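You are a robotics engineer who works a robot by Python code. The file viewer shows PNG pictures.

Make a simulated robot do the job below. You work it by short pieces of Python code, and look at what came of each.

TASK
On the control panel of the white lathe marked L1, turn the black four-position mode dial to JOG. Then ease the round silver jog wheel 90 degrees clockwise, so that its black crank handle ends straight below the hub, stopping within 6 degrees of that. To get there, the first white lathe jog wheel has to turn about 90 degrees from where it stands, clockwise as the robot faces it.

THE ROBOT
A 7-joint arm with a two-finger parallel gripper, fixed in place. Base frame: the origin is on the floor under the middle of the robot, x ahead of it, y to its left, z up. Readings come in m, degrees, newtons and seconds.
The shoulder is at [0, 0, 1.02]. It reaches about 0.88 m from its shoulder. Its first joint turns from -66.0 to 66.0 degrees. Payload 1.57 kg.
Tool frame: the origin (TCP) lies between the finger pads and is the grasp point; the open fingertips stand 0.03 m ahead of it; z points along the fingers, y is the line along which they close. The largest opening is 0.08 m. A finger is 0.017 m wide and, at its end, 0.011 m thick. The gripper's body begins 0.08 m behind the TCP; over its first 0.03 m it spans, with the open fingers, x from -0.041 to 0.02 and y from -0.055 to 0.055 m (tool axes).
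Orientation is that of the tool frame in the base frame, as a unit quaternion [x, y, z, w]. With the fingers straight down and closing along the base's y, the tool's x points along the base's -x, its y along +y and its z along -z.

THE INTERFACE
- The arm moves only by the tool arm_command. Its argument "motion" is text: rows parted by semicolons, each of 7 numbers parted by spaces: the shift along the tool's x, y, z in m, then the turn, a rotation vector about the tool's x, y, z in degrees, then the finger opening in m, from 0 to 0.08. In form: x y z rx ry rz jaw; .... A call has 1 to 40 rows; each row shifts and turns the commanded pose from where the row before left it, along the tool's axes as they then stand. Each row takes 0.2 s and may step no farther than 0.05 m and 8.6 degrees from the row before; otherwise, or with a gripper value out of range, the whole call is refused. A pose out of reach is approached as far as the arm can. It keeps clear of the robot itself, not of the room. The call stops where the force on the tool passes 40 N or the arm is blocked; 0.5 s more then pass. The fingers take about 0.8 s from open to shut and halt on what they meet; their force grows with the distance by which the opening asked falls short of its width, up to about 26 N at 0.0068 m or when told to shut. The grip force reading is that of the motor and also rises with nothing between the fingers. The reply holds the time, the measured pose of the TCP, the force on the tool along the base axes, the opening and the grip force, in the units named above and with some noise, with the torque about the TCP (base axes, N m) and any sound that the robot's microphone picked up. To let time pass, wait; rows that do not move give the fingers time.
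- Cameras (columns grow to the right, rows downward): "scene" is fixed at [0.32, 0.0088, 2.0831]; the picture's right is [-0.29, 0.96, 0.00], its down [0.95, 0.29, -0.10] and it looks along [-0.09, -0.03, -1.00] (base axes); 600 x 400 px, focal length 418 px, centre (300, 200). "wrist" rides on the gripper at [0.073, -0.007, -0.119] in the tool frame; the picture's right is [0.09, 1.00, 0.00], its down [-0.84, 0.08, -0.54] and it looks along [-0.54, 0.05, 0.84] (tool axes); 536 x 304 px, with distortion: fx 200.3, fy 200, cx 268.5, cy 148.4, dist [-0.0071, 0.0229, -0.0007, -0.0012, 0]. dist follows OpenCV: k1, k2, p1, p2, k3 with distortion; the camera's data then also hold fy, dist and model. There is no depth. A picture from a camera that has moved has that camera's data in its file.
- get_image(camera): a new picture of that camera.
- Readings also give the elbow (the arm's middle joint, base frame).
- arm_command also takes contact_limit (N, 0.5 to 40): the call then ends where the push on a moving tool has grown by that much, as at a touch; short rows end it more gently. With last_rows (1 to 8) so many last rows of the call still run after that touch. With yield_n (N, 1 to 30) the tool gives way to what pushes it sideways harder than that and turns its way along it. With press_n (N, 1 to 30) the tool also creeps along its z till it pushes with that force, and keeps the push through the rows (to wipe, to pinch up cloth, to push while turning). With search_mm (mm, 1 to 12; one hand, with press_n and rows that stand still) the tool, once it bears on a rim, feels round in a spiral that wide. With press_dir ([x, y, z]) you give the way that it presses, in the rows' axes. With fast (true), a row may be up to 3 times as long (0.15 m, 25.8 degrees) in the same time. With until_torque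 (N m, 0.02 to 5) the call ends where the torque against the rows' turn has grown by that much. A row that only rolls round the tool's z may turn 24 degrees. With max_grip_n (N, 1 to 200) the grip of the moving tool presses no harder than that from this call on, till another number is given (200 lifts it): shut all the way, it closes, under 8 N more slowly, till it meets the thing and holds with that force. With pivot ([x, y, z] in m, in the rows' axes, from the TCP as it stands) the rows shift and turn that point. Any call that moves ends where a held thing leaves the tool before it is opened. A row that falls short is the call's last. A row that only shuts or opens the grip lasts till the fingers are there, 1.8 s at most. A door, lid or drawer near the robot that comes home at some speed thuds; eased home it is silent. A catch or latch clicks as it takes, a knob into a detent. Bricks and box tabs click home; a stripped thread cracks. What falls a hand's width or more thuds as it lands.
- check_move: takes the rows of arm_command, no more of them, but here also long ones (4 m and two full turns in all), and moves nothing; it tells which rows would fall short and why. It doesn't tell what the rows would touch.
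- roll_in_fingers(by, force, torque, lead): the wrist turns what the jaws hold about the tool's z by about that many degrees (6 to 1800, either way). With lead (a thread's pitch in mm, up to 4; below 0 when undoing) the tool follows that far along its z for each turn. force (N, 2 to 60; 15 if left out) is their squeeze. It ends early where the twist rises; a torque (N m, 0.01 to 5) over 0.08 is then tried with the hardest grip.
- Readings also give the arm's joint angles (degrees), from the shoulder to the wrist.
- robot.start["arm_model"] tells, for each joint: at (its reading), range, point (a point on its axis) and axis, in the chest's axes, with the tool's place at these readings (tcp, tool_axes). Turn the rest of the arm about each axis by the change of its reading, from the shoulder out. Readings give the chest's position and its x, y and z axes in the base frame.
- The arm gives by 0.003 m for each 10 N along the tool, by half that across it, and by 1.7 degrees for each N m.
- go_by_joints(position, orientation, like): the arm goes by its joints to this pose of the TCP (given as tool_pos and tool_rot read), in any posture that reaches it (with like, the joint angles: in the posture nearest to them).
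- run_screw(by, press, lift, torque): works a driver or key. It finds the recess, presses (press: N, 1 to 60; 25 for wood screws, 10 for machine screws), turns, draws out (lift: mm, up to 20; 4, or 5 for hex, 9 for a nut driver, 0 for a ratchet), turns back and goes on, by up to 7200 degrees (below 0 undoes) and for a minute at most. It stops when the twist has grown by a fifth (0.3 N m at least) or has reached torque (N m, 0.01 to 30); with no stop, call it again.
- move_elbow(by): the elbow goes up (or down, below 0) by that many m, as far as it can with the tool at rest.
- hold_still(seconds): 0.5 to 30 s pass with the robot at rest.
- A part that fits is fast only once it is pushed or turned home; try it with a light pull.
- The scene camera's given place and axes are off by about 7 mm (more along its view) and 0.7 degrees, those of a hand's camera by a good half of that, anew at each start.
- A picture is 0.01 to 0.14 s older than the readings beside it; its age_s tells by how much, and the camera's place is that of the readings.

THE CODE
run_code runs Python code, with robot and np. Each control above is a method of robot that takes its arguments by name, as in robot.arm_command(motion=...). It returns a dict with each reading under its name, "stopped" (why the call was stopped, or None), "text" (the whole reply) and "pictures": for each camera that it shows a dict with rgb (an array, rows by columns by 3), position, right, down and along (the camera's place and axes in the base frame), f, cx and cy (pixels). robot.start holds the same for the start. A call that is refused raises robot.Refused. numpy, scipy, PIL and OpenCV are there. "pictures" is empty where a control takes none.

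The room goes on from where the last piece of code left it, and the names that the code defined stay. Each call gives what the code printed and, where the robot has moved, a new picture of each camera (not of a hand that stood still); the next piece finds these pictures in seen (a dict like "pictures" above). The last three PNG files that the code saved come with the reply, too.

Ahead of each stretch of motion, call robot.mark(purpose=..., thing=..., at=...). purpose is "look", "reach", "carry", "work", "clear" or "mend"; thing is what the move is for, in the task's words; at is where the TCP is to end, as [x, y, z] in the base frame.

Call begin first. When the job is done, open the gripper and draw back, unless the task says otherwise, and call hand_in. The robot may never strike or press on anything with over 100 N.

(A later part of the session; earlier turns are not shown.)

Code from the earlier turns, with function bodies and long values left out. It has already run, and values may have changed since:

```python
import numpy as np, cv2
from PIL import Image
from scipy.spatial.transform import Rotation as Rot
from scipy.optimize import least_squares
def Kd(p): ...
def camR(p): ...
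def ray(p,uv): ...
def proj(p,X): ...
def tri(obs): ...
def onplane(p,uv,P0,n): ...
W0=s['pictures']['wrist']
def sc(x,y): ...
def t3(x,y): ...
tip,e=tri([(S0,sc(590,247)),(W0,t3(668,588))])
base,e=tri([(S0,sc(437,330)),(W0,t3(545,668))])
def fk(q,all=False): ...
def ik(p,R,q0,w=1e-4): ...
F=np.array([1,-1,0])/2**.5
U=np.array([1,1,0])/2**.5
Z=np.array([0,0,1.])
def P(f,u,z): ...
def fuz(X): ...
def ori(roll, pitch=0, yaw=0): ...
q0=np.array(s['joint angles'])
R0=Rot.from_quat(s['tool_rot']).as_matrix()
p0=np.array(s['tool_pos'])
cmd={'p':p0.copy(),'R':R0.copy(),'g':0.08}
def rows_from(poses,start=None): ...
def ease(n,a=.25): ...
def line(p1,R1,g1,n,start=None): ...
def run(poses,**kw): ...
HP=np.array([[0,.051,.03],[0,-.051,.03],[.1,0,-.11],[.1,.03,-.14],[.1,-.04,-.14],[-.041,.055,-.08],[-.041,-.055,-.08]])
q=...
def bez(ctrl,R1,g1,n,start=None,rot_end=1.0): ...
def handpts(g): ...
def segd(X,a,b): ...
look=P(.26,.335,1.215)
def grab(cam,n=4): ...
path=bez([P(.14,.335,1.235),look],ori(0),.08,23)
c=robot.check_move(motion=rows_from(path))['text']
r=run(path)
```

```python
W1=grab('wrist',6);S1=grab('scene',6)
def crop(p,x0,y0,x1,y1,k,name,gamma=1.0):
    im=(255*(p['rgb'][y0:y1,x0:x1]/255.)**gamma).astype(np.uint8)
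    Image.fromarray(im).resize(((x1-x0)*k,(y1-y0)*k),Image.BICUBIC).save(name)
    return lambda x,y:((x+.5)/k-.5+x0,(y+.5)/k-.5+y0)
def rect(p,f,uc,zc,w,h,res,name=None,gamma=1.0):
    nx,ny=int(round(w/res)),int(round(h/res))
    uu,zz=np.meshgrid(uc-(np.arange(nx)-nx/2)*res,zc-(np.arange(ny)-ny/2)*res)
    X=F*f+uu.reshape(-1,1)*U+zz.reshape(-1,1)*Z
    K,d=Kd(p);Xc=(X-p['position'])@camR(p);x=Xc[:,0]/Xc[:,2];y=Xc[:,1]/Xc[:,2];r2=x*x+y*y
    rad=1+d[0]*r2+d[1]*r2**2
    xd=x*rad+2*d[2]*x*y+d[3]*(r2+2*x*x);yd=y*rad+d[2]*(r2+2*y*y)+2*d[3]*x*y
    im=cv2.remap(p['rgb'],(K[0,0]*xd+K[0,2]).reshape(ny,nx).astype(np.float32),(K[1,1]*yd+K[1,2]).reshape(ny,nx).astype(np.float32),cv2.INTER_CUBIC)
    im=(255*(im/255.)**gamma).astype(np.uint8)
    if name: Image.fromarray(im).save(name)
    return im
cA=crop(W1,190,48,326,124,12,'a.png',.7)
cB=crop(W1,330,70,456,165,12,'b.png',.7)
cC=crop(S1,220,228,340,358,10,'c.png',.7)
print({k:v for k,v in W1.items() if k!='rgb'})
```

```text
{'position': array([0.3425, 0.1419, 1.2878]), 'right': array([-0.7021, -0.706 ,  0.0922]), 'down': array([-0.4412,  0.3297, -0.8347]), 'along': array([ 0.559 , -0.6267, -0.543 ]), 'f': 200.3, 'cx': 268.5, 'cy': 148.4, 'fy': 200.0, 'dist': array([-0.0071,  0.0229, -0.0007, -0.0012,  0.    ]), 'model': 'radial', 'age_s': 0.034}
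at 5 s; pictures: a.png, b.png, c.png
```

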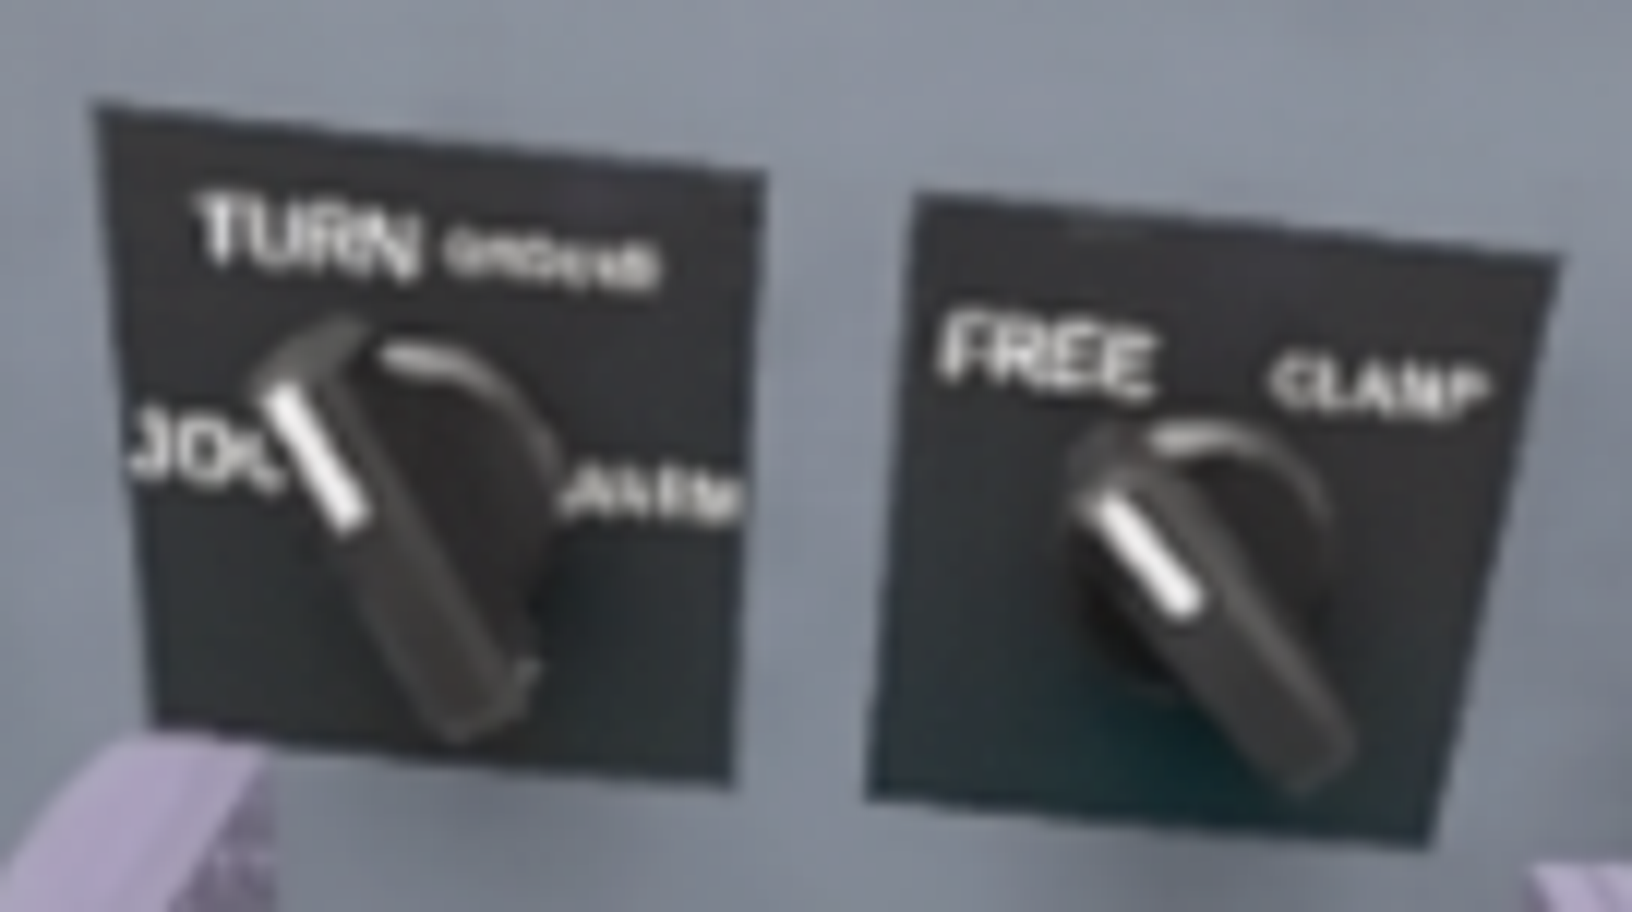

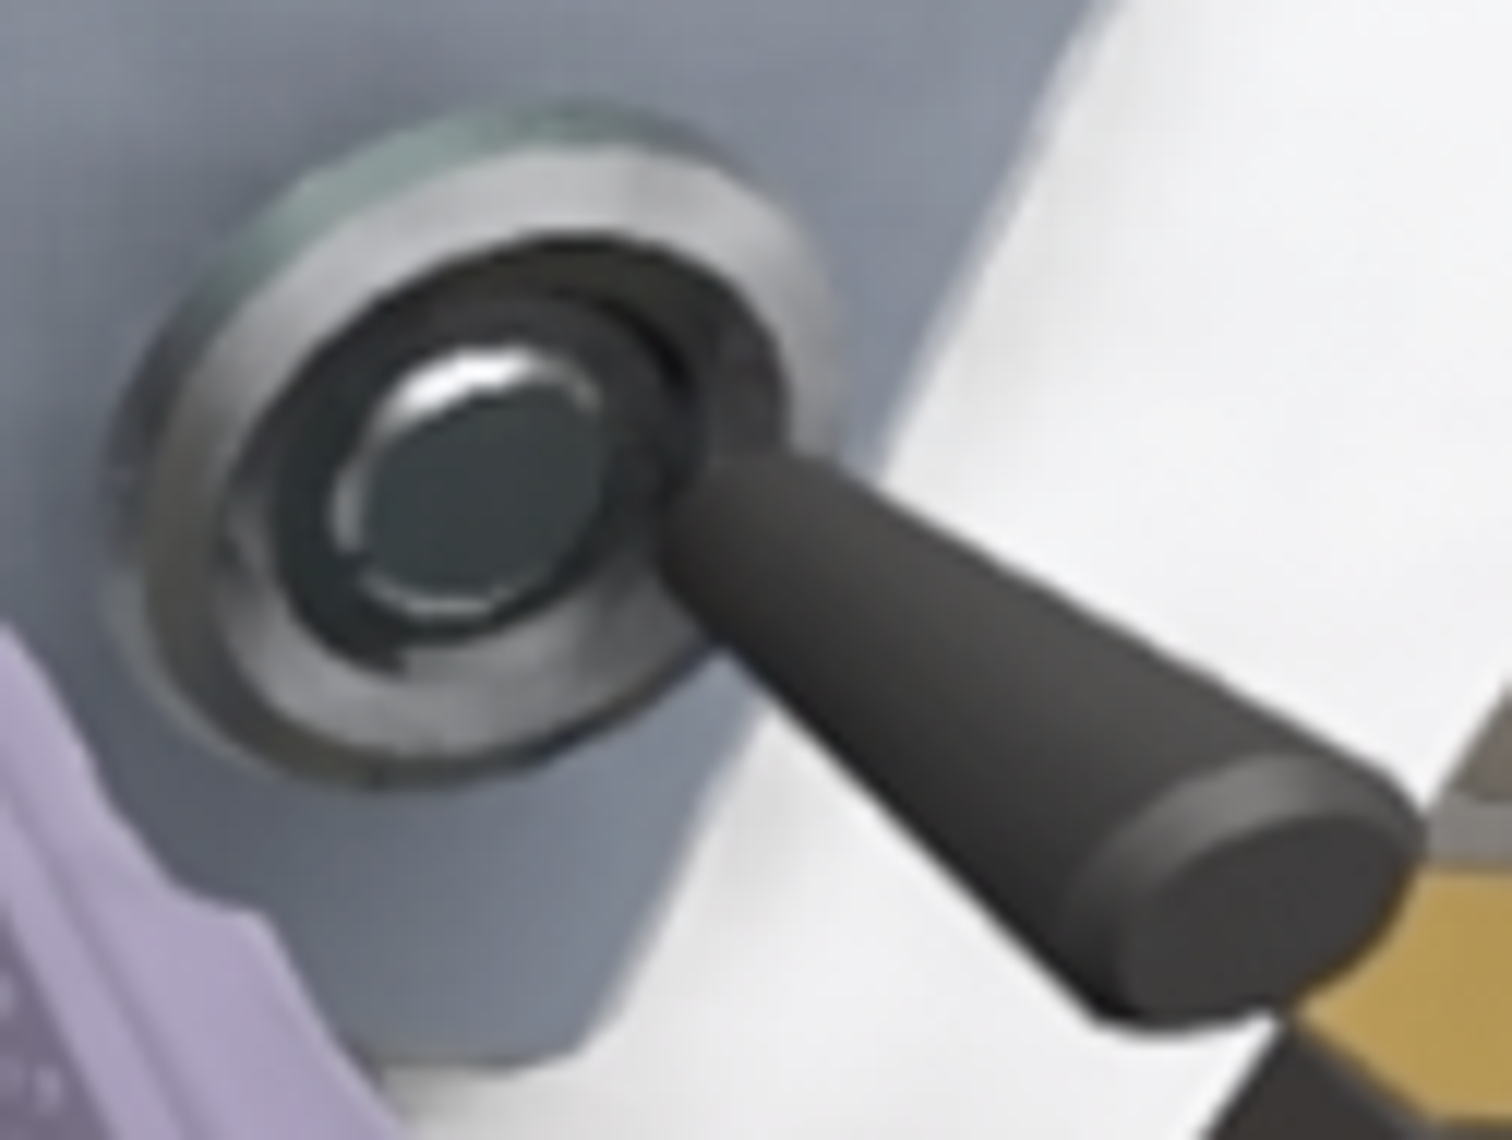

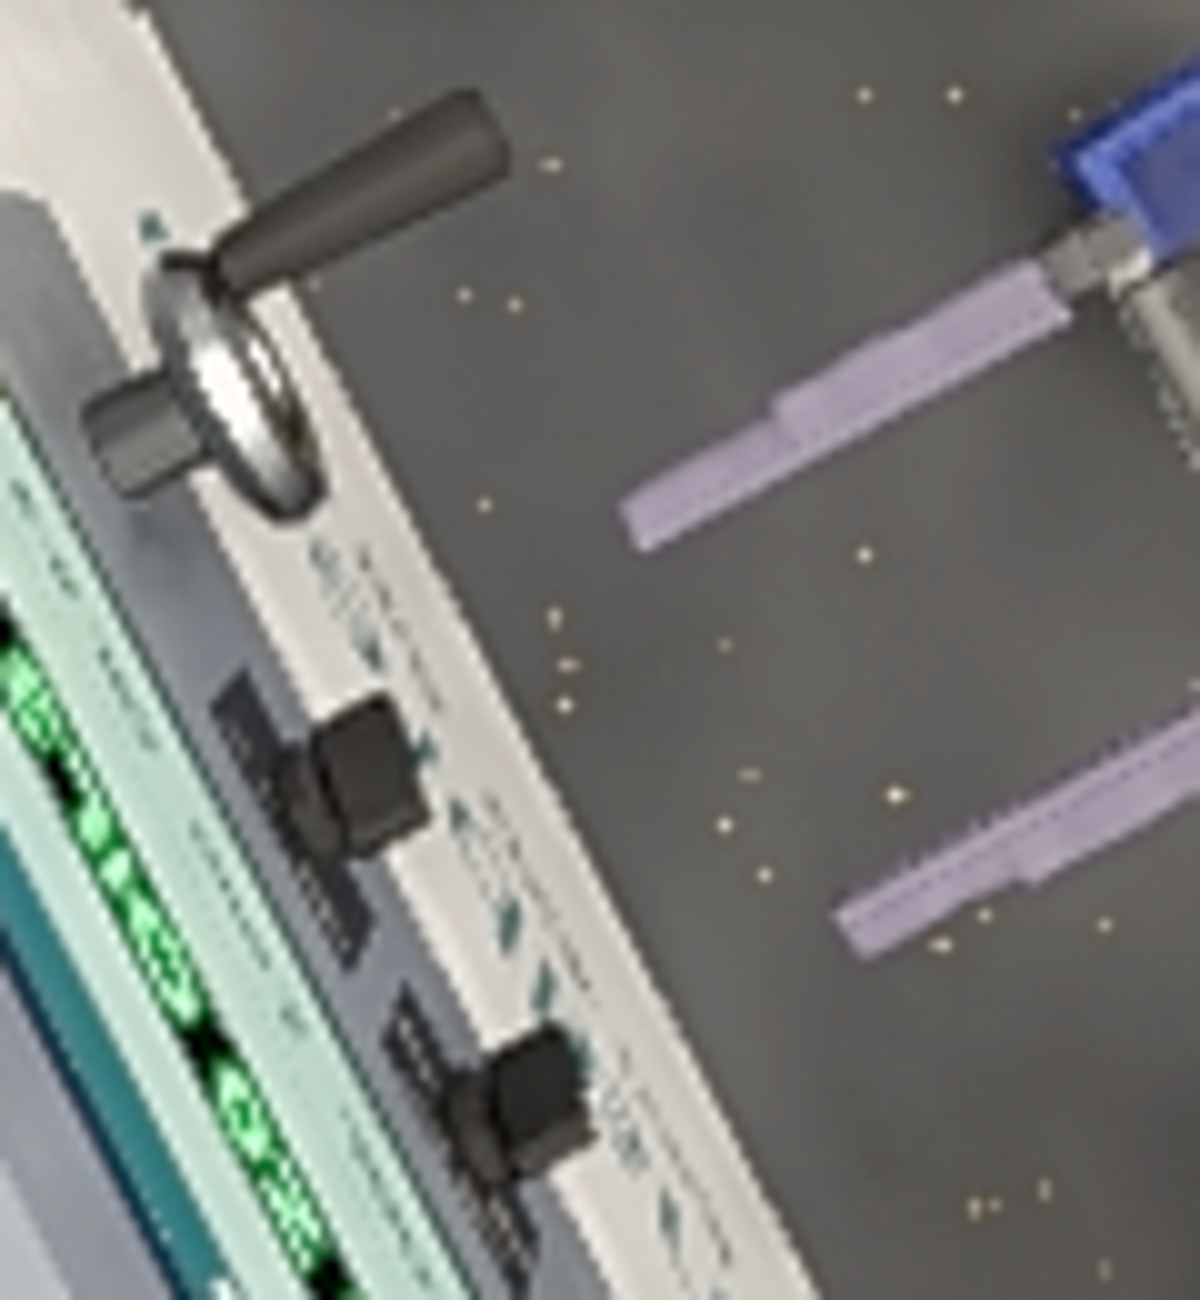

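```python
p1=np.array(r['tool_pos']);R1=Rot.from_quat(r['tool_rot']).as_matrix()
ft=[p1+R1@np.array([0,.0455,.03]),p1+R1@np.array([0,-.0455,.03])]
obs=np.array([cC(630,530),cC(847,937)])
print(proj(S1,ft),obs)
off=(obs-proj(S1,ft)).mean(0);print(off)
Sc=dict(S1);Sc['cx']+=off[0];Sc['cy']+=off[1]
pairs=dict(
 dTL=(cA(90,100),cC(518,1300)),dTR=(cA(767,172),cC(380,1042)),dBR=(cA(735,790),cC(405,985)),dBL=(cA(150,735),cC(541,1245)),
 fTL=(cA(915,190),cC(352,972)),fTR=(cA(1565,255),cC(210,715)),fBR=(cA(1432,850),cC(245,665)),fBL=(cA(865,800),cC(378,922)),
 htip=(cB(1262,917),cC(497,125)),hub=(cB(485,497),cC(255,378)),
 dknob=(cA(365,555),cC(577,1080)),fknob=(cA(1210,635),cC(410,755)))
for k,(a,b) in pairs.items():
    X,e=tri([(W1,a),(Sc,b)]);print(k,fuz(X),e)
X,e=tri([(W1,cB(1262,917)),(W0,t3(668,588))]);print('tip wrist only',fuz(X),e)
print('finger tips in wrist',proj(W1,[p1+R1@np.array([x,y,.03]) for y in(-.04,.04) for x in(.0085,-.0085)]))
cD=crop(W1,150,95,390,200,7,'a.png')
```

```text
[[283.0943 281.4604]
 [304.2244 321.443 ]] [[282.55 280.55]
 [304.25 321.25]]
[-0.2594 -0.5517]
dTL [0.3756 0.4116 1.2465] [array([4.2785, 0.8758]), array([1.5021, 1.7137])]
dTR [0.3776 0.3537 1.246 ] [array([1.932 , 0.4668]), array([0.5239, 1.0008])]
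dBR [0.3791 0.3543 1.1846] [array([1.465 , 0.3116]), array([0.4037, 0.829 ])]
dBL [0.3781 0.4147 1.1856] [array([1.829, 0.239]), array([0.6763, 0.8282])]
fTL [0.3763 0.3397 1.2459] [array([2.2846, 0.5628]), array([0.5578, 1.221 ])]
fTR [0.3781 0.2808 1.2459] [array([0.5757, 0.1538]), array([0.0644, 0.3367])]
fBR [0.3787 0.2797 1.1848] [array([1.3618, 0.4133]), array([0.1475, 0.8624])]
fBL [0.3781 0.3404 1.1851] [array([1.6206, 0.3741]), array([0.3997, 0.9445])]
htip [0.2763 0.2039 1.2152] [array([0.3429, 0.1335]), array([-0.0353,  0.1061])]
hub [0.3444 0.2263 1.2146] [array([0.3521, 0.1153]), array([-0.0122,  0.1819])]
dknob [0.3512 0.3847 1.2159] [array([3.2413, 0.5663]), array([0.9884, 1.3889])]
fknob [0.3519 0.3105 1.2153] [array([1.9336, 0.5162]), array([0.3061, 1.0433])]
tip wrist only [0.2818 0.201  1.215 ] [array([-0.8862, -3.033 ]), array([ 1.0204, -2.425 ])]
finger tips in wrist [[219.0699 111.0607]
 [219.8743 130.091 ]
 [318.5656 119.874 ]
 [314.0191 137.9619]]
at 5 s; pictures: a.png
```

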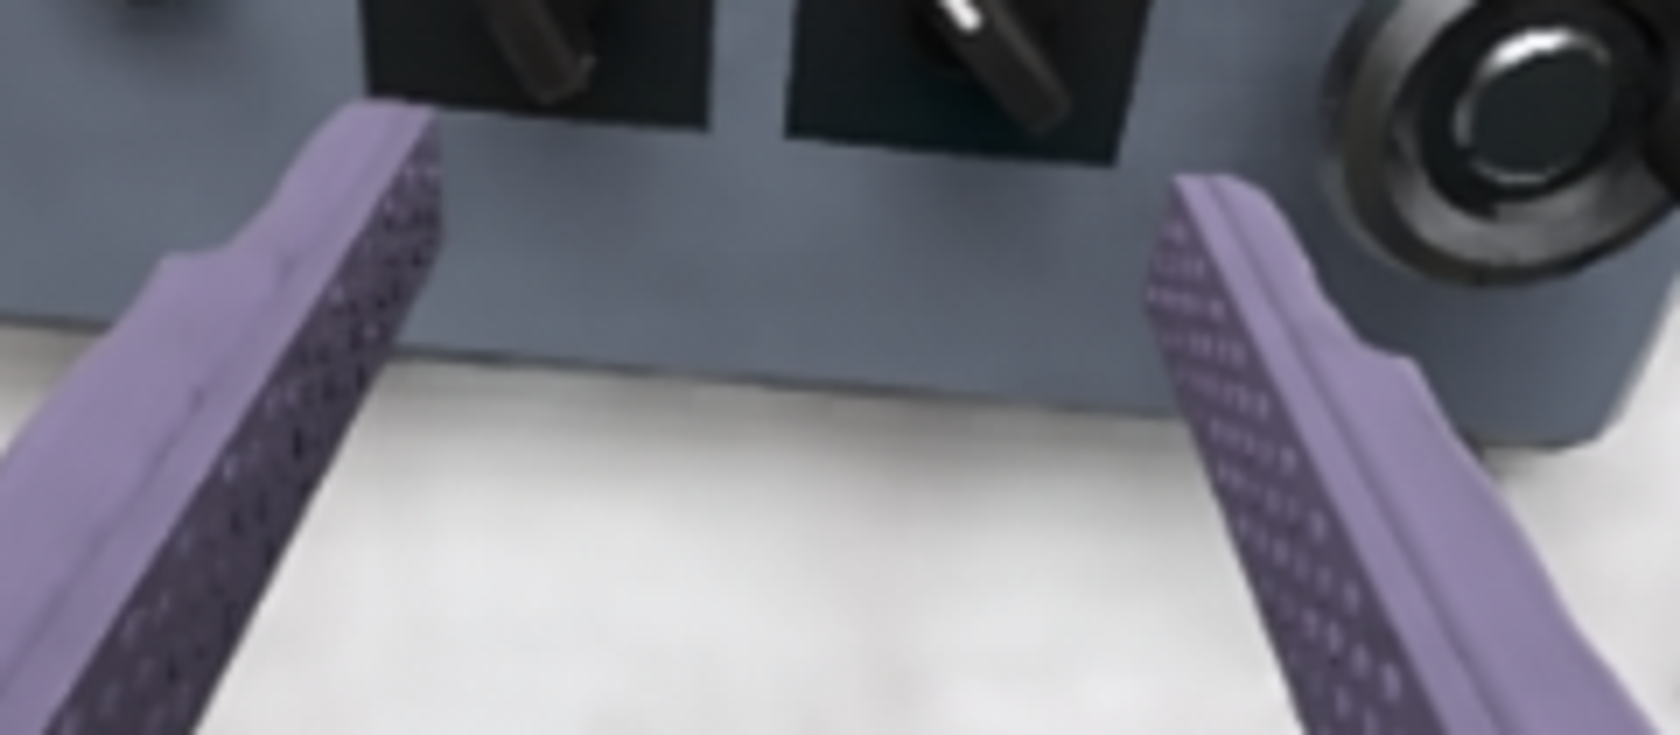

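```python
cL=crop(W1,20,190,230,304,8,'a.png',.6)
cR=crop(W1,290,190,500,304,8,'b.png',.6)
rect(W1,.378,.345,1.215,.16,.09,.0001,'c.png',.7);
```

```text
at 5 s; pictures: a.png, b.png, c.png
```

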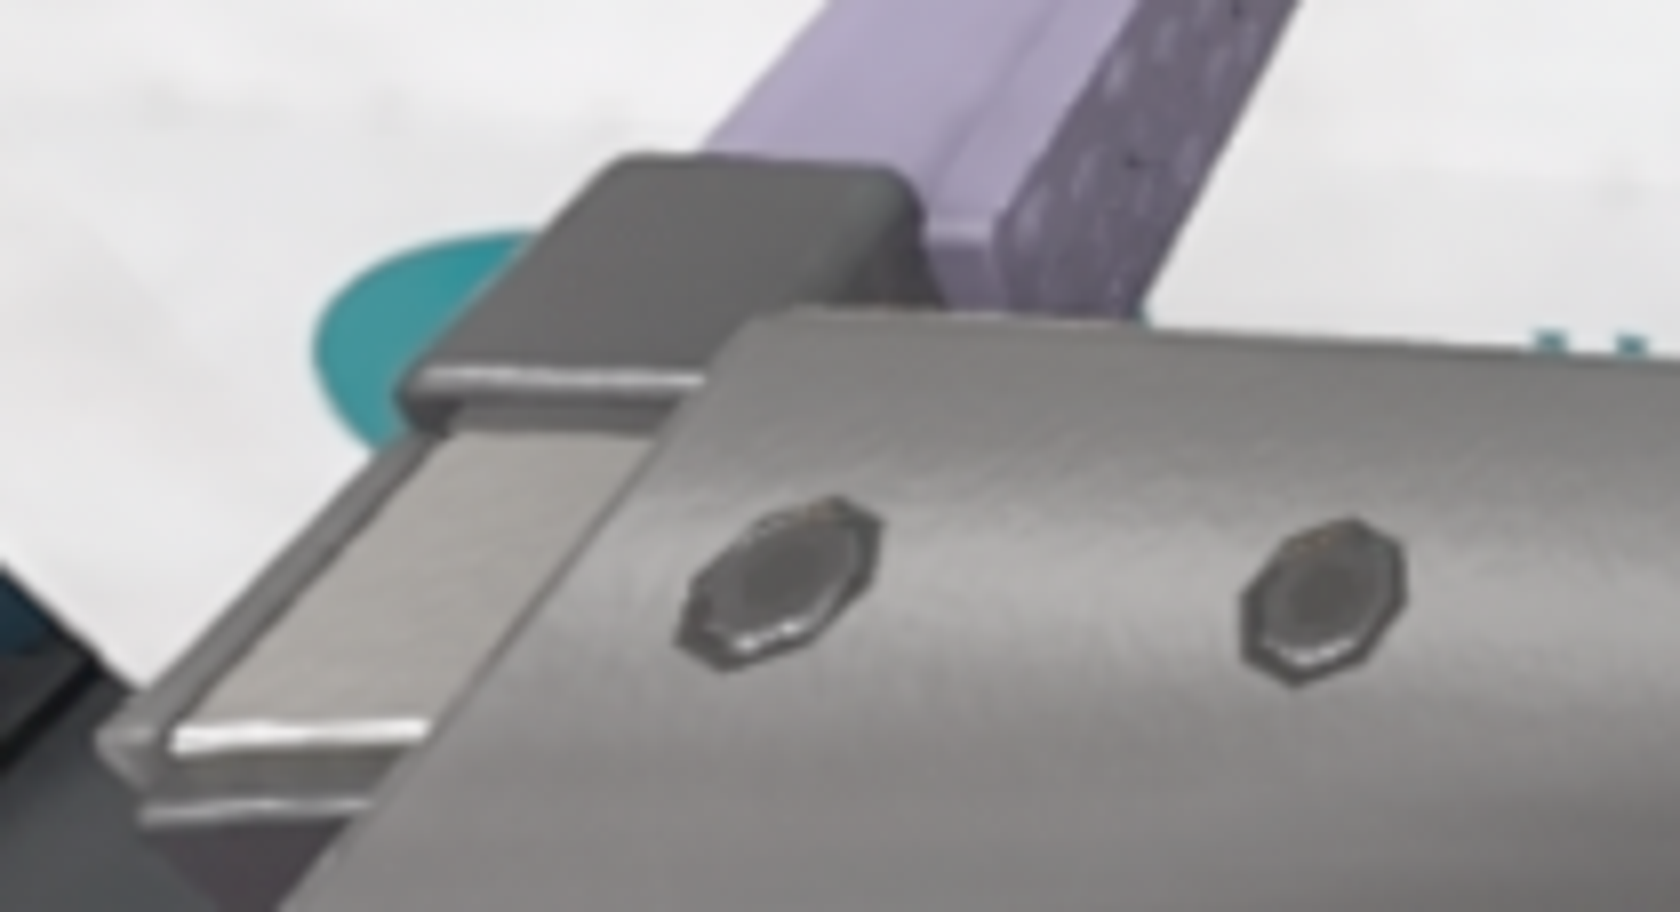

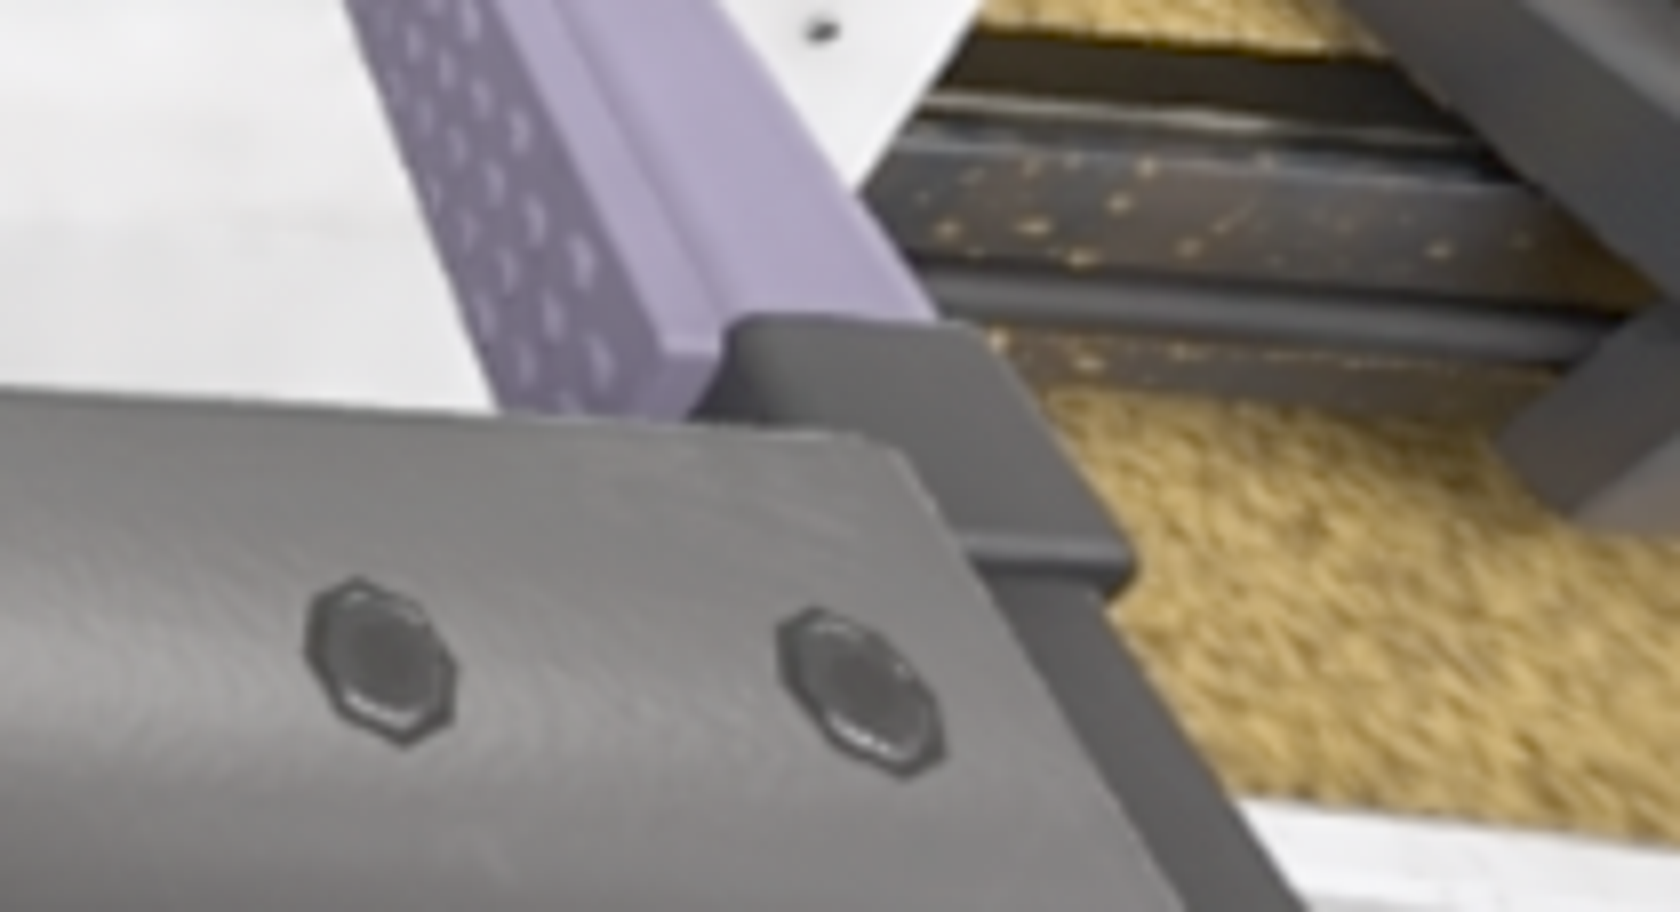

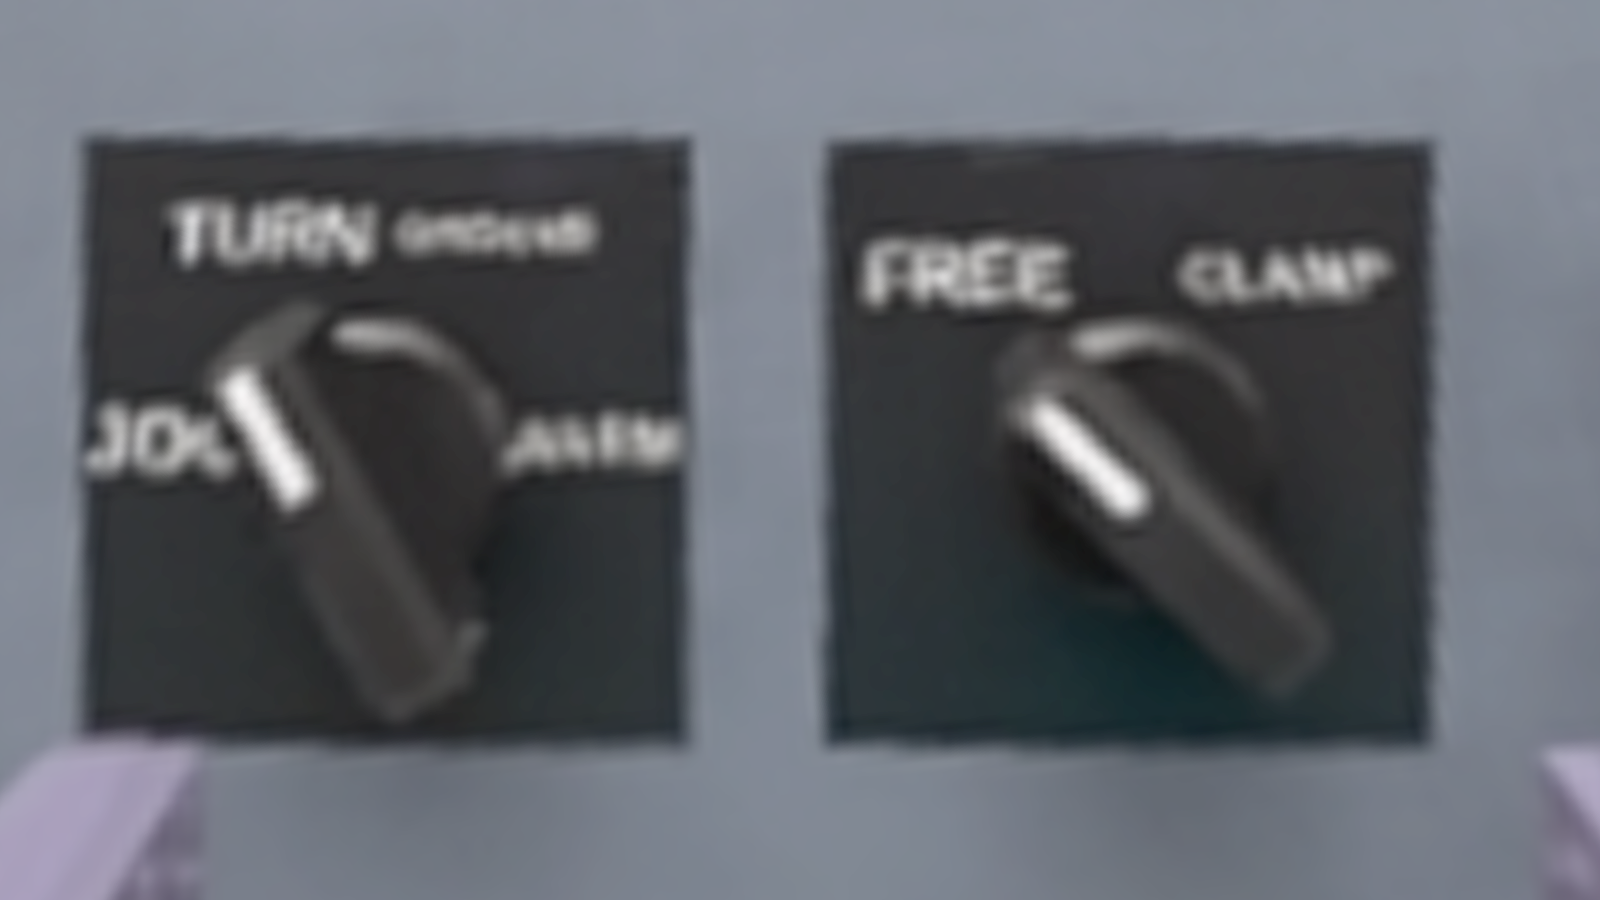

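```python
# nominal wrist camera in tool frame
tc=R1.T@(W1['position']-p1);Rc=R1.T@camR(W1);print(tc,Rc.T)
tc0=R0.T@(W0['position']-p0);Rc0=R0.T@camR(W0);print(tc0,Rc0.T)
tc=(tc+tc0)/2;Rc=Rot.from_matrix([Rc,Rc0]).mean().as_matrix()
WT=dict(W1);WT['position']=tc;WT['right'],WT['down'],WT['along']=Rc.T
def adj(p,x):
    q=dict(p);R=camR(p);q['position']=p['position']+R@x[:3]
    q['right'],q['down'],q['along']=(R@Rot.from_rotvec(x[3:6]).as_matrix()).T
    return q
sym=[(cL(779,584),cR(860,692),[.02,.033,-.095]),(cL(1324,602),cR(381,661),[.02,.018,-.095]),(cL(995,232),cR(665,352),[.0085,.04,-.065]),(cD(437,107),cD(1172,175),[.0085,.04,.03]),(cD(442,235),cD(1143,297),[-.0085,.04,.03]),(cD(165,255),cD(1412,358),[.0085,.055,-.01]),(cL(395,392),cR(1137,565),[.01,.06,-.08])]
def plate(c,h): return [P(c[0],c[1]+h,c[2]+h),P(c[0],c[1]-h,c[2]+h),P(c[0],c[1]-h,c[2]-h),P(c[0],c[1]+h,c[2]-h)]
def res(x):
    xw,xs=x[:6],x[6:12];fp,ud,uf,zc,h=x[12:17];ht=x[17:20];sy=x[20:].reshape(-1,3)
    o=[xw[:3]/.0025,xw[3:]/np.radians(.3),xs[:3]/np.array([.004,.004,.008]),xs[3:]/np.radians(.5)]
    w=adj(WT,xw)
    for (a,b,_),X in zip(sym,sy): o.append((proj(w,[X*[1,-1,1],X])-[a,b]).ravel()/.5)
    o.append([(sy[2,1]-.04)/.001,(sy[3,1]-.04)/.001,(sy[4,1]-sy[3,1])/.0003,(sy[3,0]+sy[4,0])/.002,(sy[3,2]-.03)/.003])
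    o.append((sy-np.array([t[2] for t in sym])).ravel()/.03)
    w1=adj(W1,xw);s1=adj(S1,xs);w0=adj(W0,xw)
    X=plate([fp,ud,zc],h)+plate([fp,uf,zc],h)
    ks=['dTL','dTR','dBR','dBL','fTL','fTR','fBR','fBL']
    o.append((proj(w1,X)-[pairs[k][0] for k in ks]).ravel()/.3)
    o.append((proj(s1,X[1:])-[pairs[k][1] for k in ks[1:]]).ravel()/.6)
    T=P(*ht)
    o+= [(proj(w1,T)[0]-pairs['htip'][0])/.5,(proj(s1,T)[0]-pairs['htip'][1])/.7,(proj(w0,T)[0]-t3(668,588))/1.]
    o.append((proj(s1,ft)-obs).ravel()/.6)
    return np.concatenate(o)
x0=np.r_[np.zeros(12),.378,.385,.311,1.215,.03,.278,.203,1.215,np.ravel([t[2] for t in sym])]
o=least_squares(res,x0,x_scale=.001);x=o.x;sd=np.sqrt(np.diag(np.linalg.inv(o.jac.T@o.jac)))
print('cost',o.cost,len(o.fun));print(x[:3],np.degrees(x[3:6]),x[6:9],np.degrees(x[9:12]));print(x[12:20],sd[12:20]);print(x[20:].reshape(-1,3));print(o.fun.round(1))
XW,XS=x[:6],x[6:12]
for k,(a,b) in pairs.items():
    X,e=tri([(adj(W1,XW),a),(adj(S1,XS),b)]);print(k,fuz(X),e)
```

```text
[ 0.0731 -0.0068 -0.1189] [[ 0.0943  0.9955  0.0008]
 [-0.8358  0.0796 -0.5432]
 [-0.5409  0.0505  0.8396]]
[ 0.073  -0.0073 -0.1192] [[ 0.091   0.9958 -0.001 ]
 [-0.8365  0.0759 -0.5428]
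 [-0.5404  0.0503  0.8399]]
cost 16.124351538427486 106
[ 0.0035 -0.0008  0.0039] [ 0.0279  0.0279 -0.3226] [-0.0007  0.0009  0.0003] [-0.0278  0.0089 -0.2679]
[0.378  0.3824 0.3091 1.2158 0.0299 0.2778 0.2034 1.2163] [0.0012 0.0004 0.0003 0.0011 0.0002 0.0009 0.0009 0.001 ]
[[ 0.0217  0.0333 -0.0907]
 [ 0.0225  0.018  -0.091 ]
 [ 0.0119  0.0395 -0.0719]
 [ 0.0087  0.0414  0.0311]
 [-0.0071  0.0415  0.0308]
 [ 0.0069  0.0578 -0.003 ]
 [ 0.0065  0.0605 -0.0767]]
[ 1.4 -0.3  1.6  0.1  0.1 -1.1 -0.2  0.2  0.  -0.1  0.  -0.5  0.  -0.7 -0.1  0.7  0.  -0.4 -0.   0.4 -0.6  0.6 -0.4 -0.8  0.5  0.1  0.4  0.1  0.8
  0.2  0.4  0.   0.1 -0.6  0.   0.7 -0.   1.7  0.2 -1.9 -0.5  1.4  0.3  0.8  0.4  0.1  0.   0.1  0.1 -0.   0.1  0.1 -0.  -0.2  0.   0.   0.   0.
  0.   0.  -0.1  0.1  0.2 -0.1  0.   0.1  0.7 -0.2 -0.3 -0.  -0.3 -0.5 -0.1 -0.3  0.3 -0.6  0.2  0.5 -0.2  1.  -0.1  0.1  0.   0.4  0.6 -0.5  0.
 -0.6 -0.7  1.6 -0.3 -1.3  0.6  0.5  0.1  0.3  0.  -0.2 -0.7 -0.   0.6 -0.4  0.7  0.4 -0.5 -0.7]
dTL [0.3761 0.4099 1.2458] [array([1.9431, 0.4082]), array([0.6702, 0.7687])]
dTR [0.3777 0.3523 1.2457] [array([0.1535, 0.0379]), array([0.0408, 0.0784])]
dBR [0.379  0.3527 1.1853] [array([-0.132 , -0.0288]), array([-0.0355, -0.0737])]
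dBL [0.3785 0.4127 1.1856] [array([-0.2521, -0.0344]), array([-0.0915, -0.113 ])]
fTL [0.3765 0.3384 1.2457] [array([0.6217, 0.1566]), array([0.1486, 0.3274])]
fTR [0.3781 0.2801 1.246 ] [array([-0.6328, -0.1724]), array([-0.0688, -0.3646])]
fBR [0.3784 0.2788 1.1861] [array([0.2832, 0.0875]), array([0.0296, 0.1767])]
fBL [0.378  0.3388 1.186 ] [array([0.1233, 0.0292]), array([0.0297, 0.0709])]
htip [0.277  0.204  1.2166] [array([0.2109, 0.0827]), array([-0.0214,  0.0638])]
hub [0.3445 0.226  1.2157] [array([-0.4087, -0.1356]), array([ 0.0146, -0.2075])]
dknob [0.3515 0.3828 1.2159] [array([1.0891, 0.1962]), array([0.3251, 0.4602])]
fknob [0.3518 0.3092 1.216 ] [array([0.5111, 0.1392]), array([0.0786, 0.2711])]
at 5 s; pictures: none, as the robot has not moved
```

```python
UD,ZD=.3824,1.2158
pre=P(.305,UD,ZD)
path=bez([P(.272,UD,ZD),pre],ori(-30),.03,7)
c=robot.check_move(motion=rows_from(path))['text'];assert 'every row is in reach' in c,c
robot.mark(purpose='reach',thing='black four-position mode dial',at=P(.335,UD,ZD).round(4).tolist())
r=run(path)
W2=grab('wrist',6);S2=grab('scene',6)
p2=np.array(r['tool_pos']);R2=Rot.from_quat(r['tool_rot']).as_matrix()
cE=crop(W2,200,50,400,200,8,'a.png',.7)
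rect(adj(W2,XW),.378,.345,1.2158,.16,.09,.0001,'b.png',.7)
cF=crop(S2,240,290,330,370,12,'c.png',.7)
```

```text
time_s: 6.9
tool_pos: [0.4852, 0.0562, 1.2147]
tool_rot: [0.7, -0.093, 0.561, 0.432]
contact_force: [1.1, 0.4, -0.3]
moment: [0.01, -0.03, 0.03]
finger_gap: 0.03
grasp_force: 0.0
joint angles: [-32.8, 12.3, 11.1, 102.1, -97.2, 80.2, -83.9]
elbow: [0.1178, 0.073, 1.3572]
joints allow a turn about the tool's z of: [260.0, -80.0]
chest position: [-0.0, -0.0003, 1.0194]
chest axes: [[1.0, 0.0, 0.0], [0.0, 1.0, 0.0], [0.0, 0.0, 1.0]]
stopped None fuz [0.3033 0.3828 1.2147] err [-0.0017  0.0004 -0.0011] [-0.221   0.0507 -0.0306]
at 7 s; pictures: scene, wrist, a.png, b.png, c.png
```

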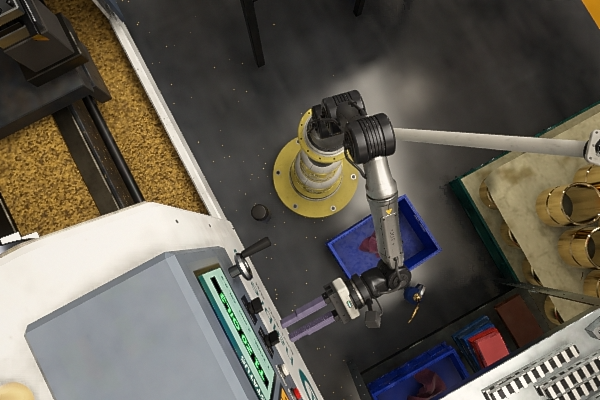

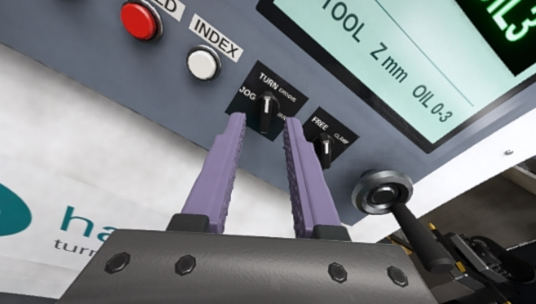

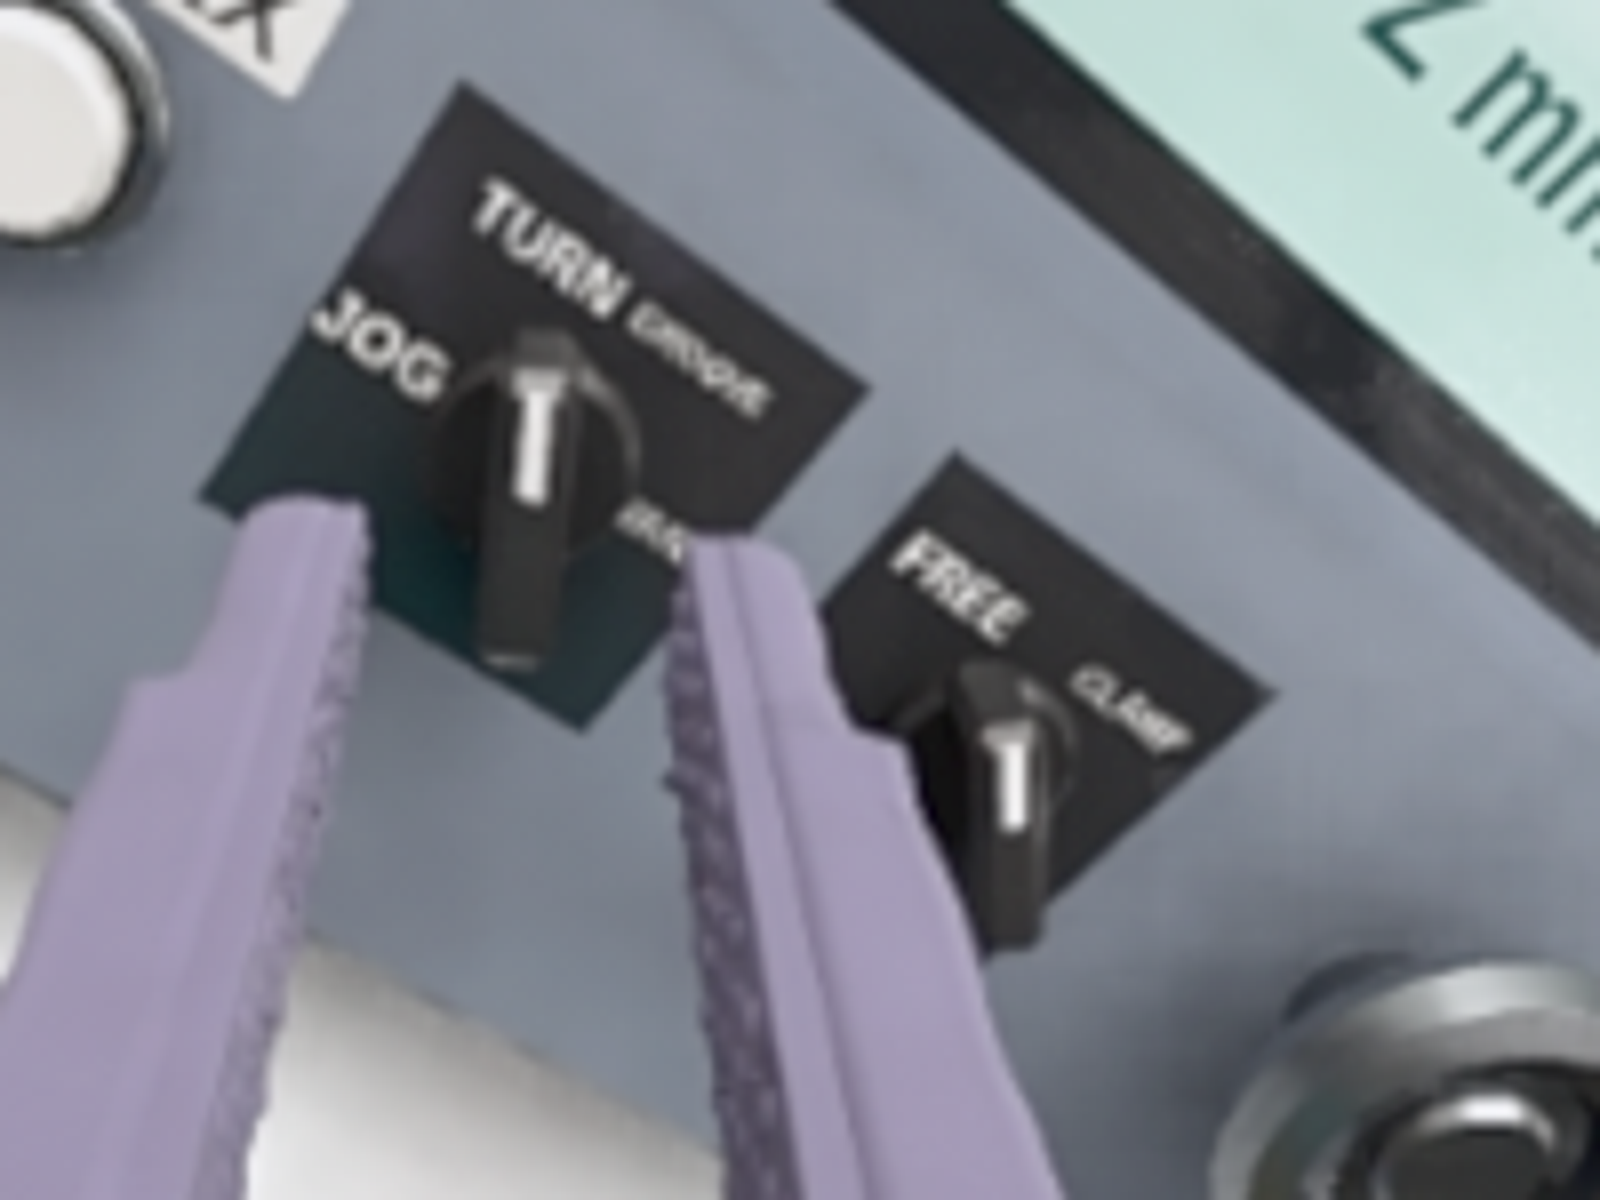

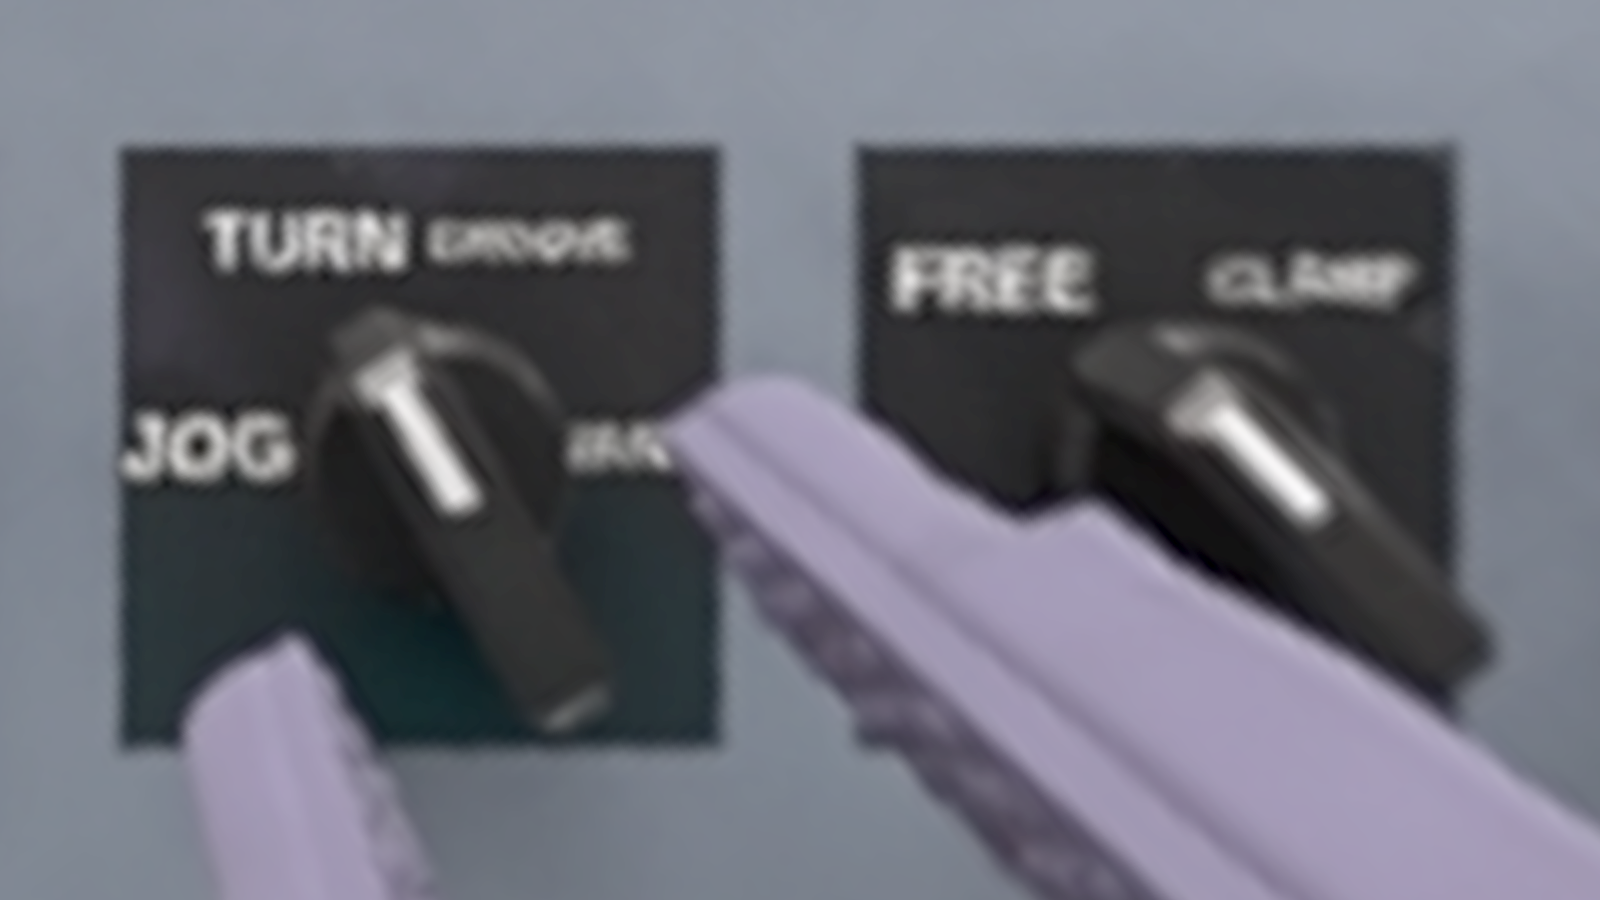

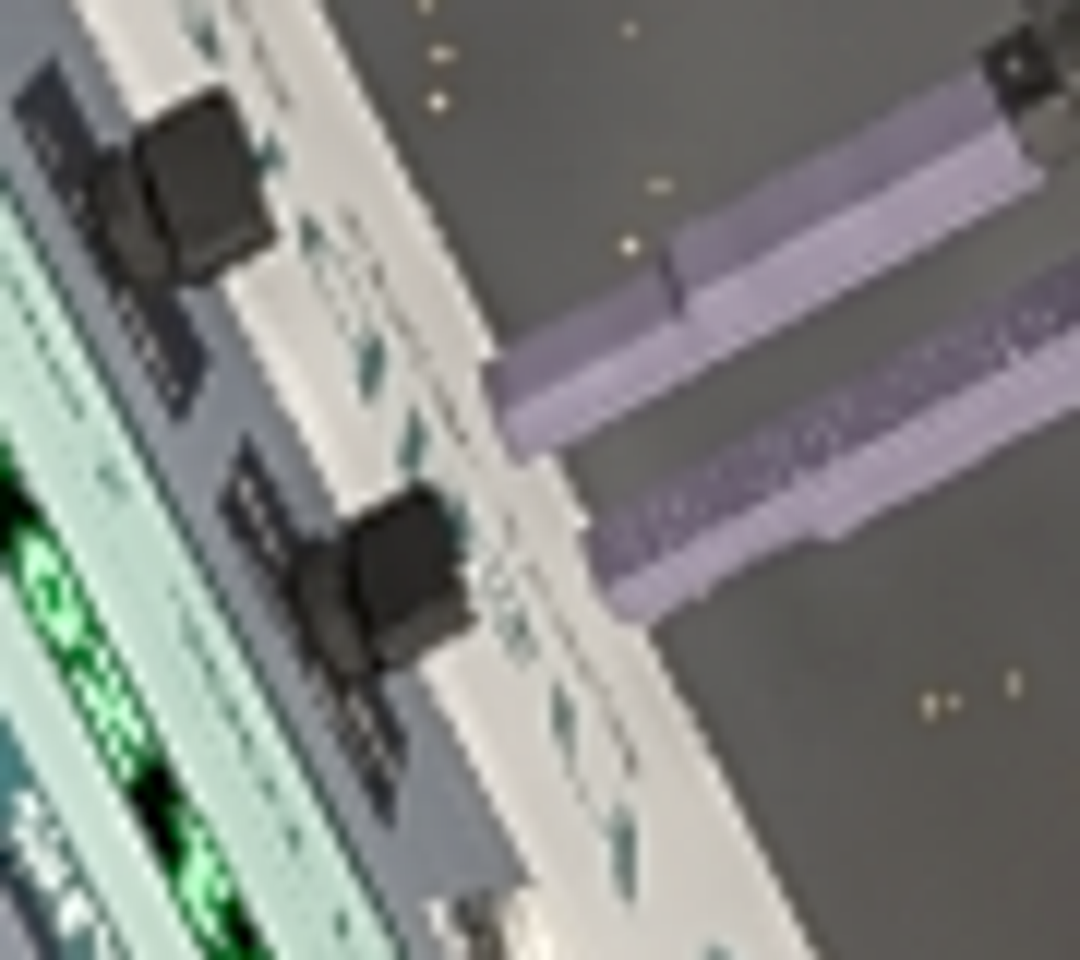

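```python
UD,ZD=.3826,1.2162
gp=P(.336,UD,ZD)
robot.mark(purpose='reach',thing='black four-position mode dial',at=gp.round(4).tolist())
path=line(gp,ori(-30),.022,5)+[(gp,ori(-30),0.0)]
r=run(path)
W3=grab('wrist',3);S3=grab('scene',3)
crop(W3,200,50,400,200,6,'a.png',.7)
crop(S3,240,290,330,370,10,'c.png',.7);
```

```text
time_s: 8.7
tool_pos: [0.5077, 0.0332, 1.2157]
tool_rot: [0.7, -0.094, 0.561, 0.431]
contact_force: [0.1, -0.7, 0.8]
moment: [0.03, 0.05, -0.01]
finger_gap: 0.0088
grasp_force: 25.7
joint angles: [-28.3, 13.5, 10.7, 100.3, -99.6, 76.5, -84.2]
elbow: [0.1307, 0.0689, 1.3564]
joints allow a turn about the tool's z of: [260.0, -80.0]
chest position: [-0.0, -0.0003, 1.0194]
chest axes: [[1.0, 0.0, 0.0], [0.0, 1.0, 0.0], [0.0, 0.0, 1.0]]
stopped None fuz [0.3355 0.3825 1.2157] err [-0.0005 -0.0001 -0.0005] [-0.2051 -0.0092  0.1141]
at 9 s; pictures: scene, wrist, a.png, c.png
```

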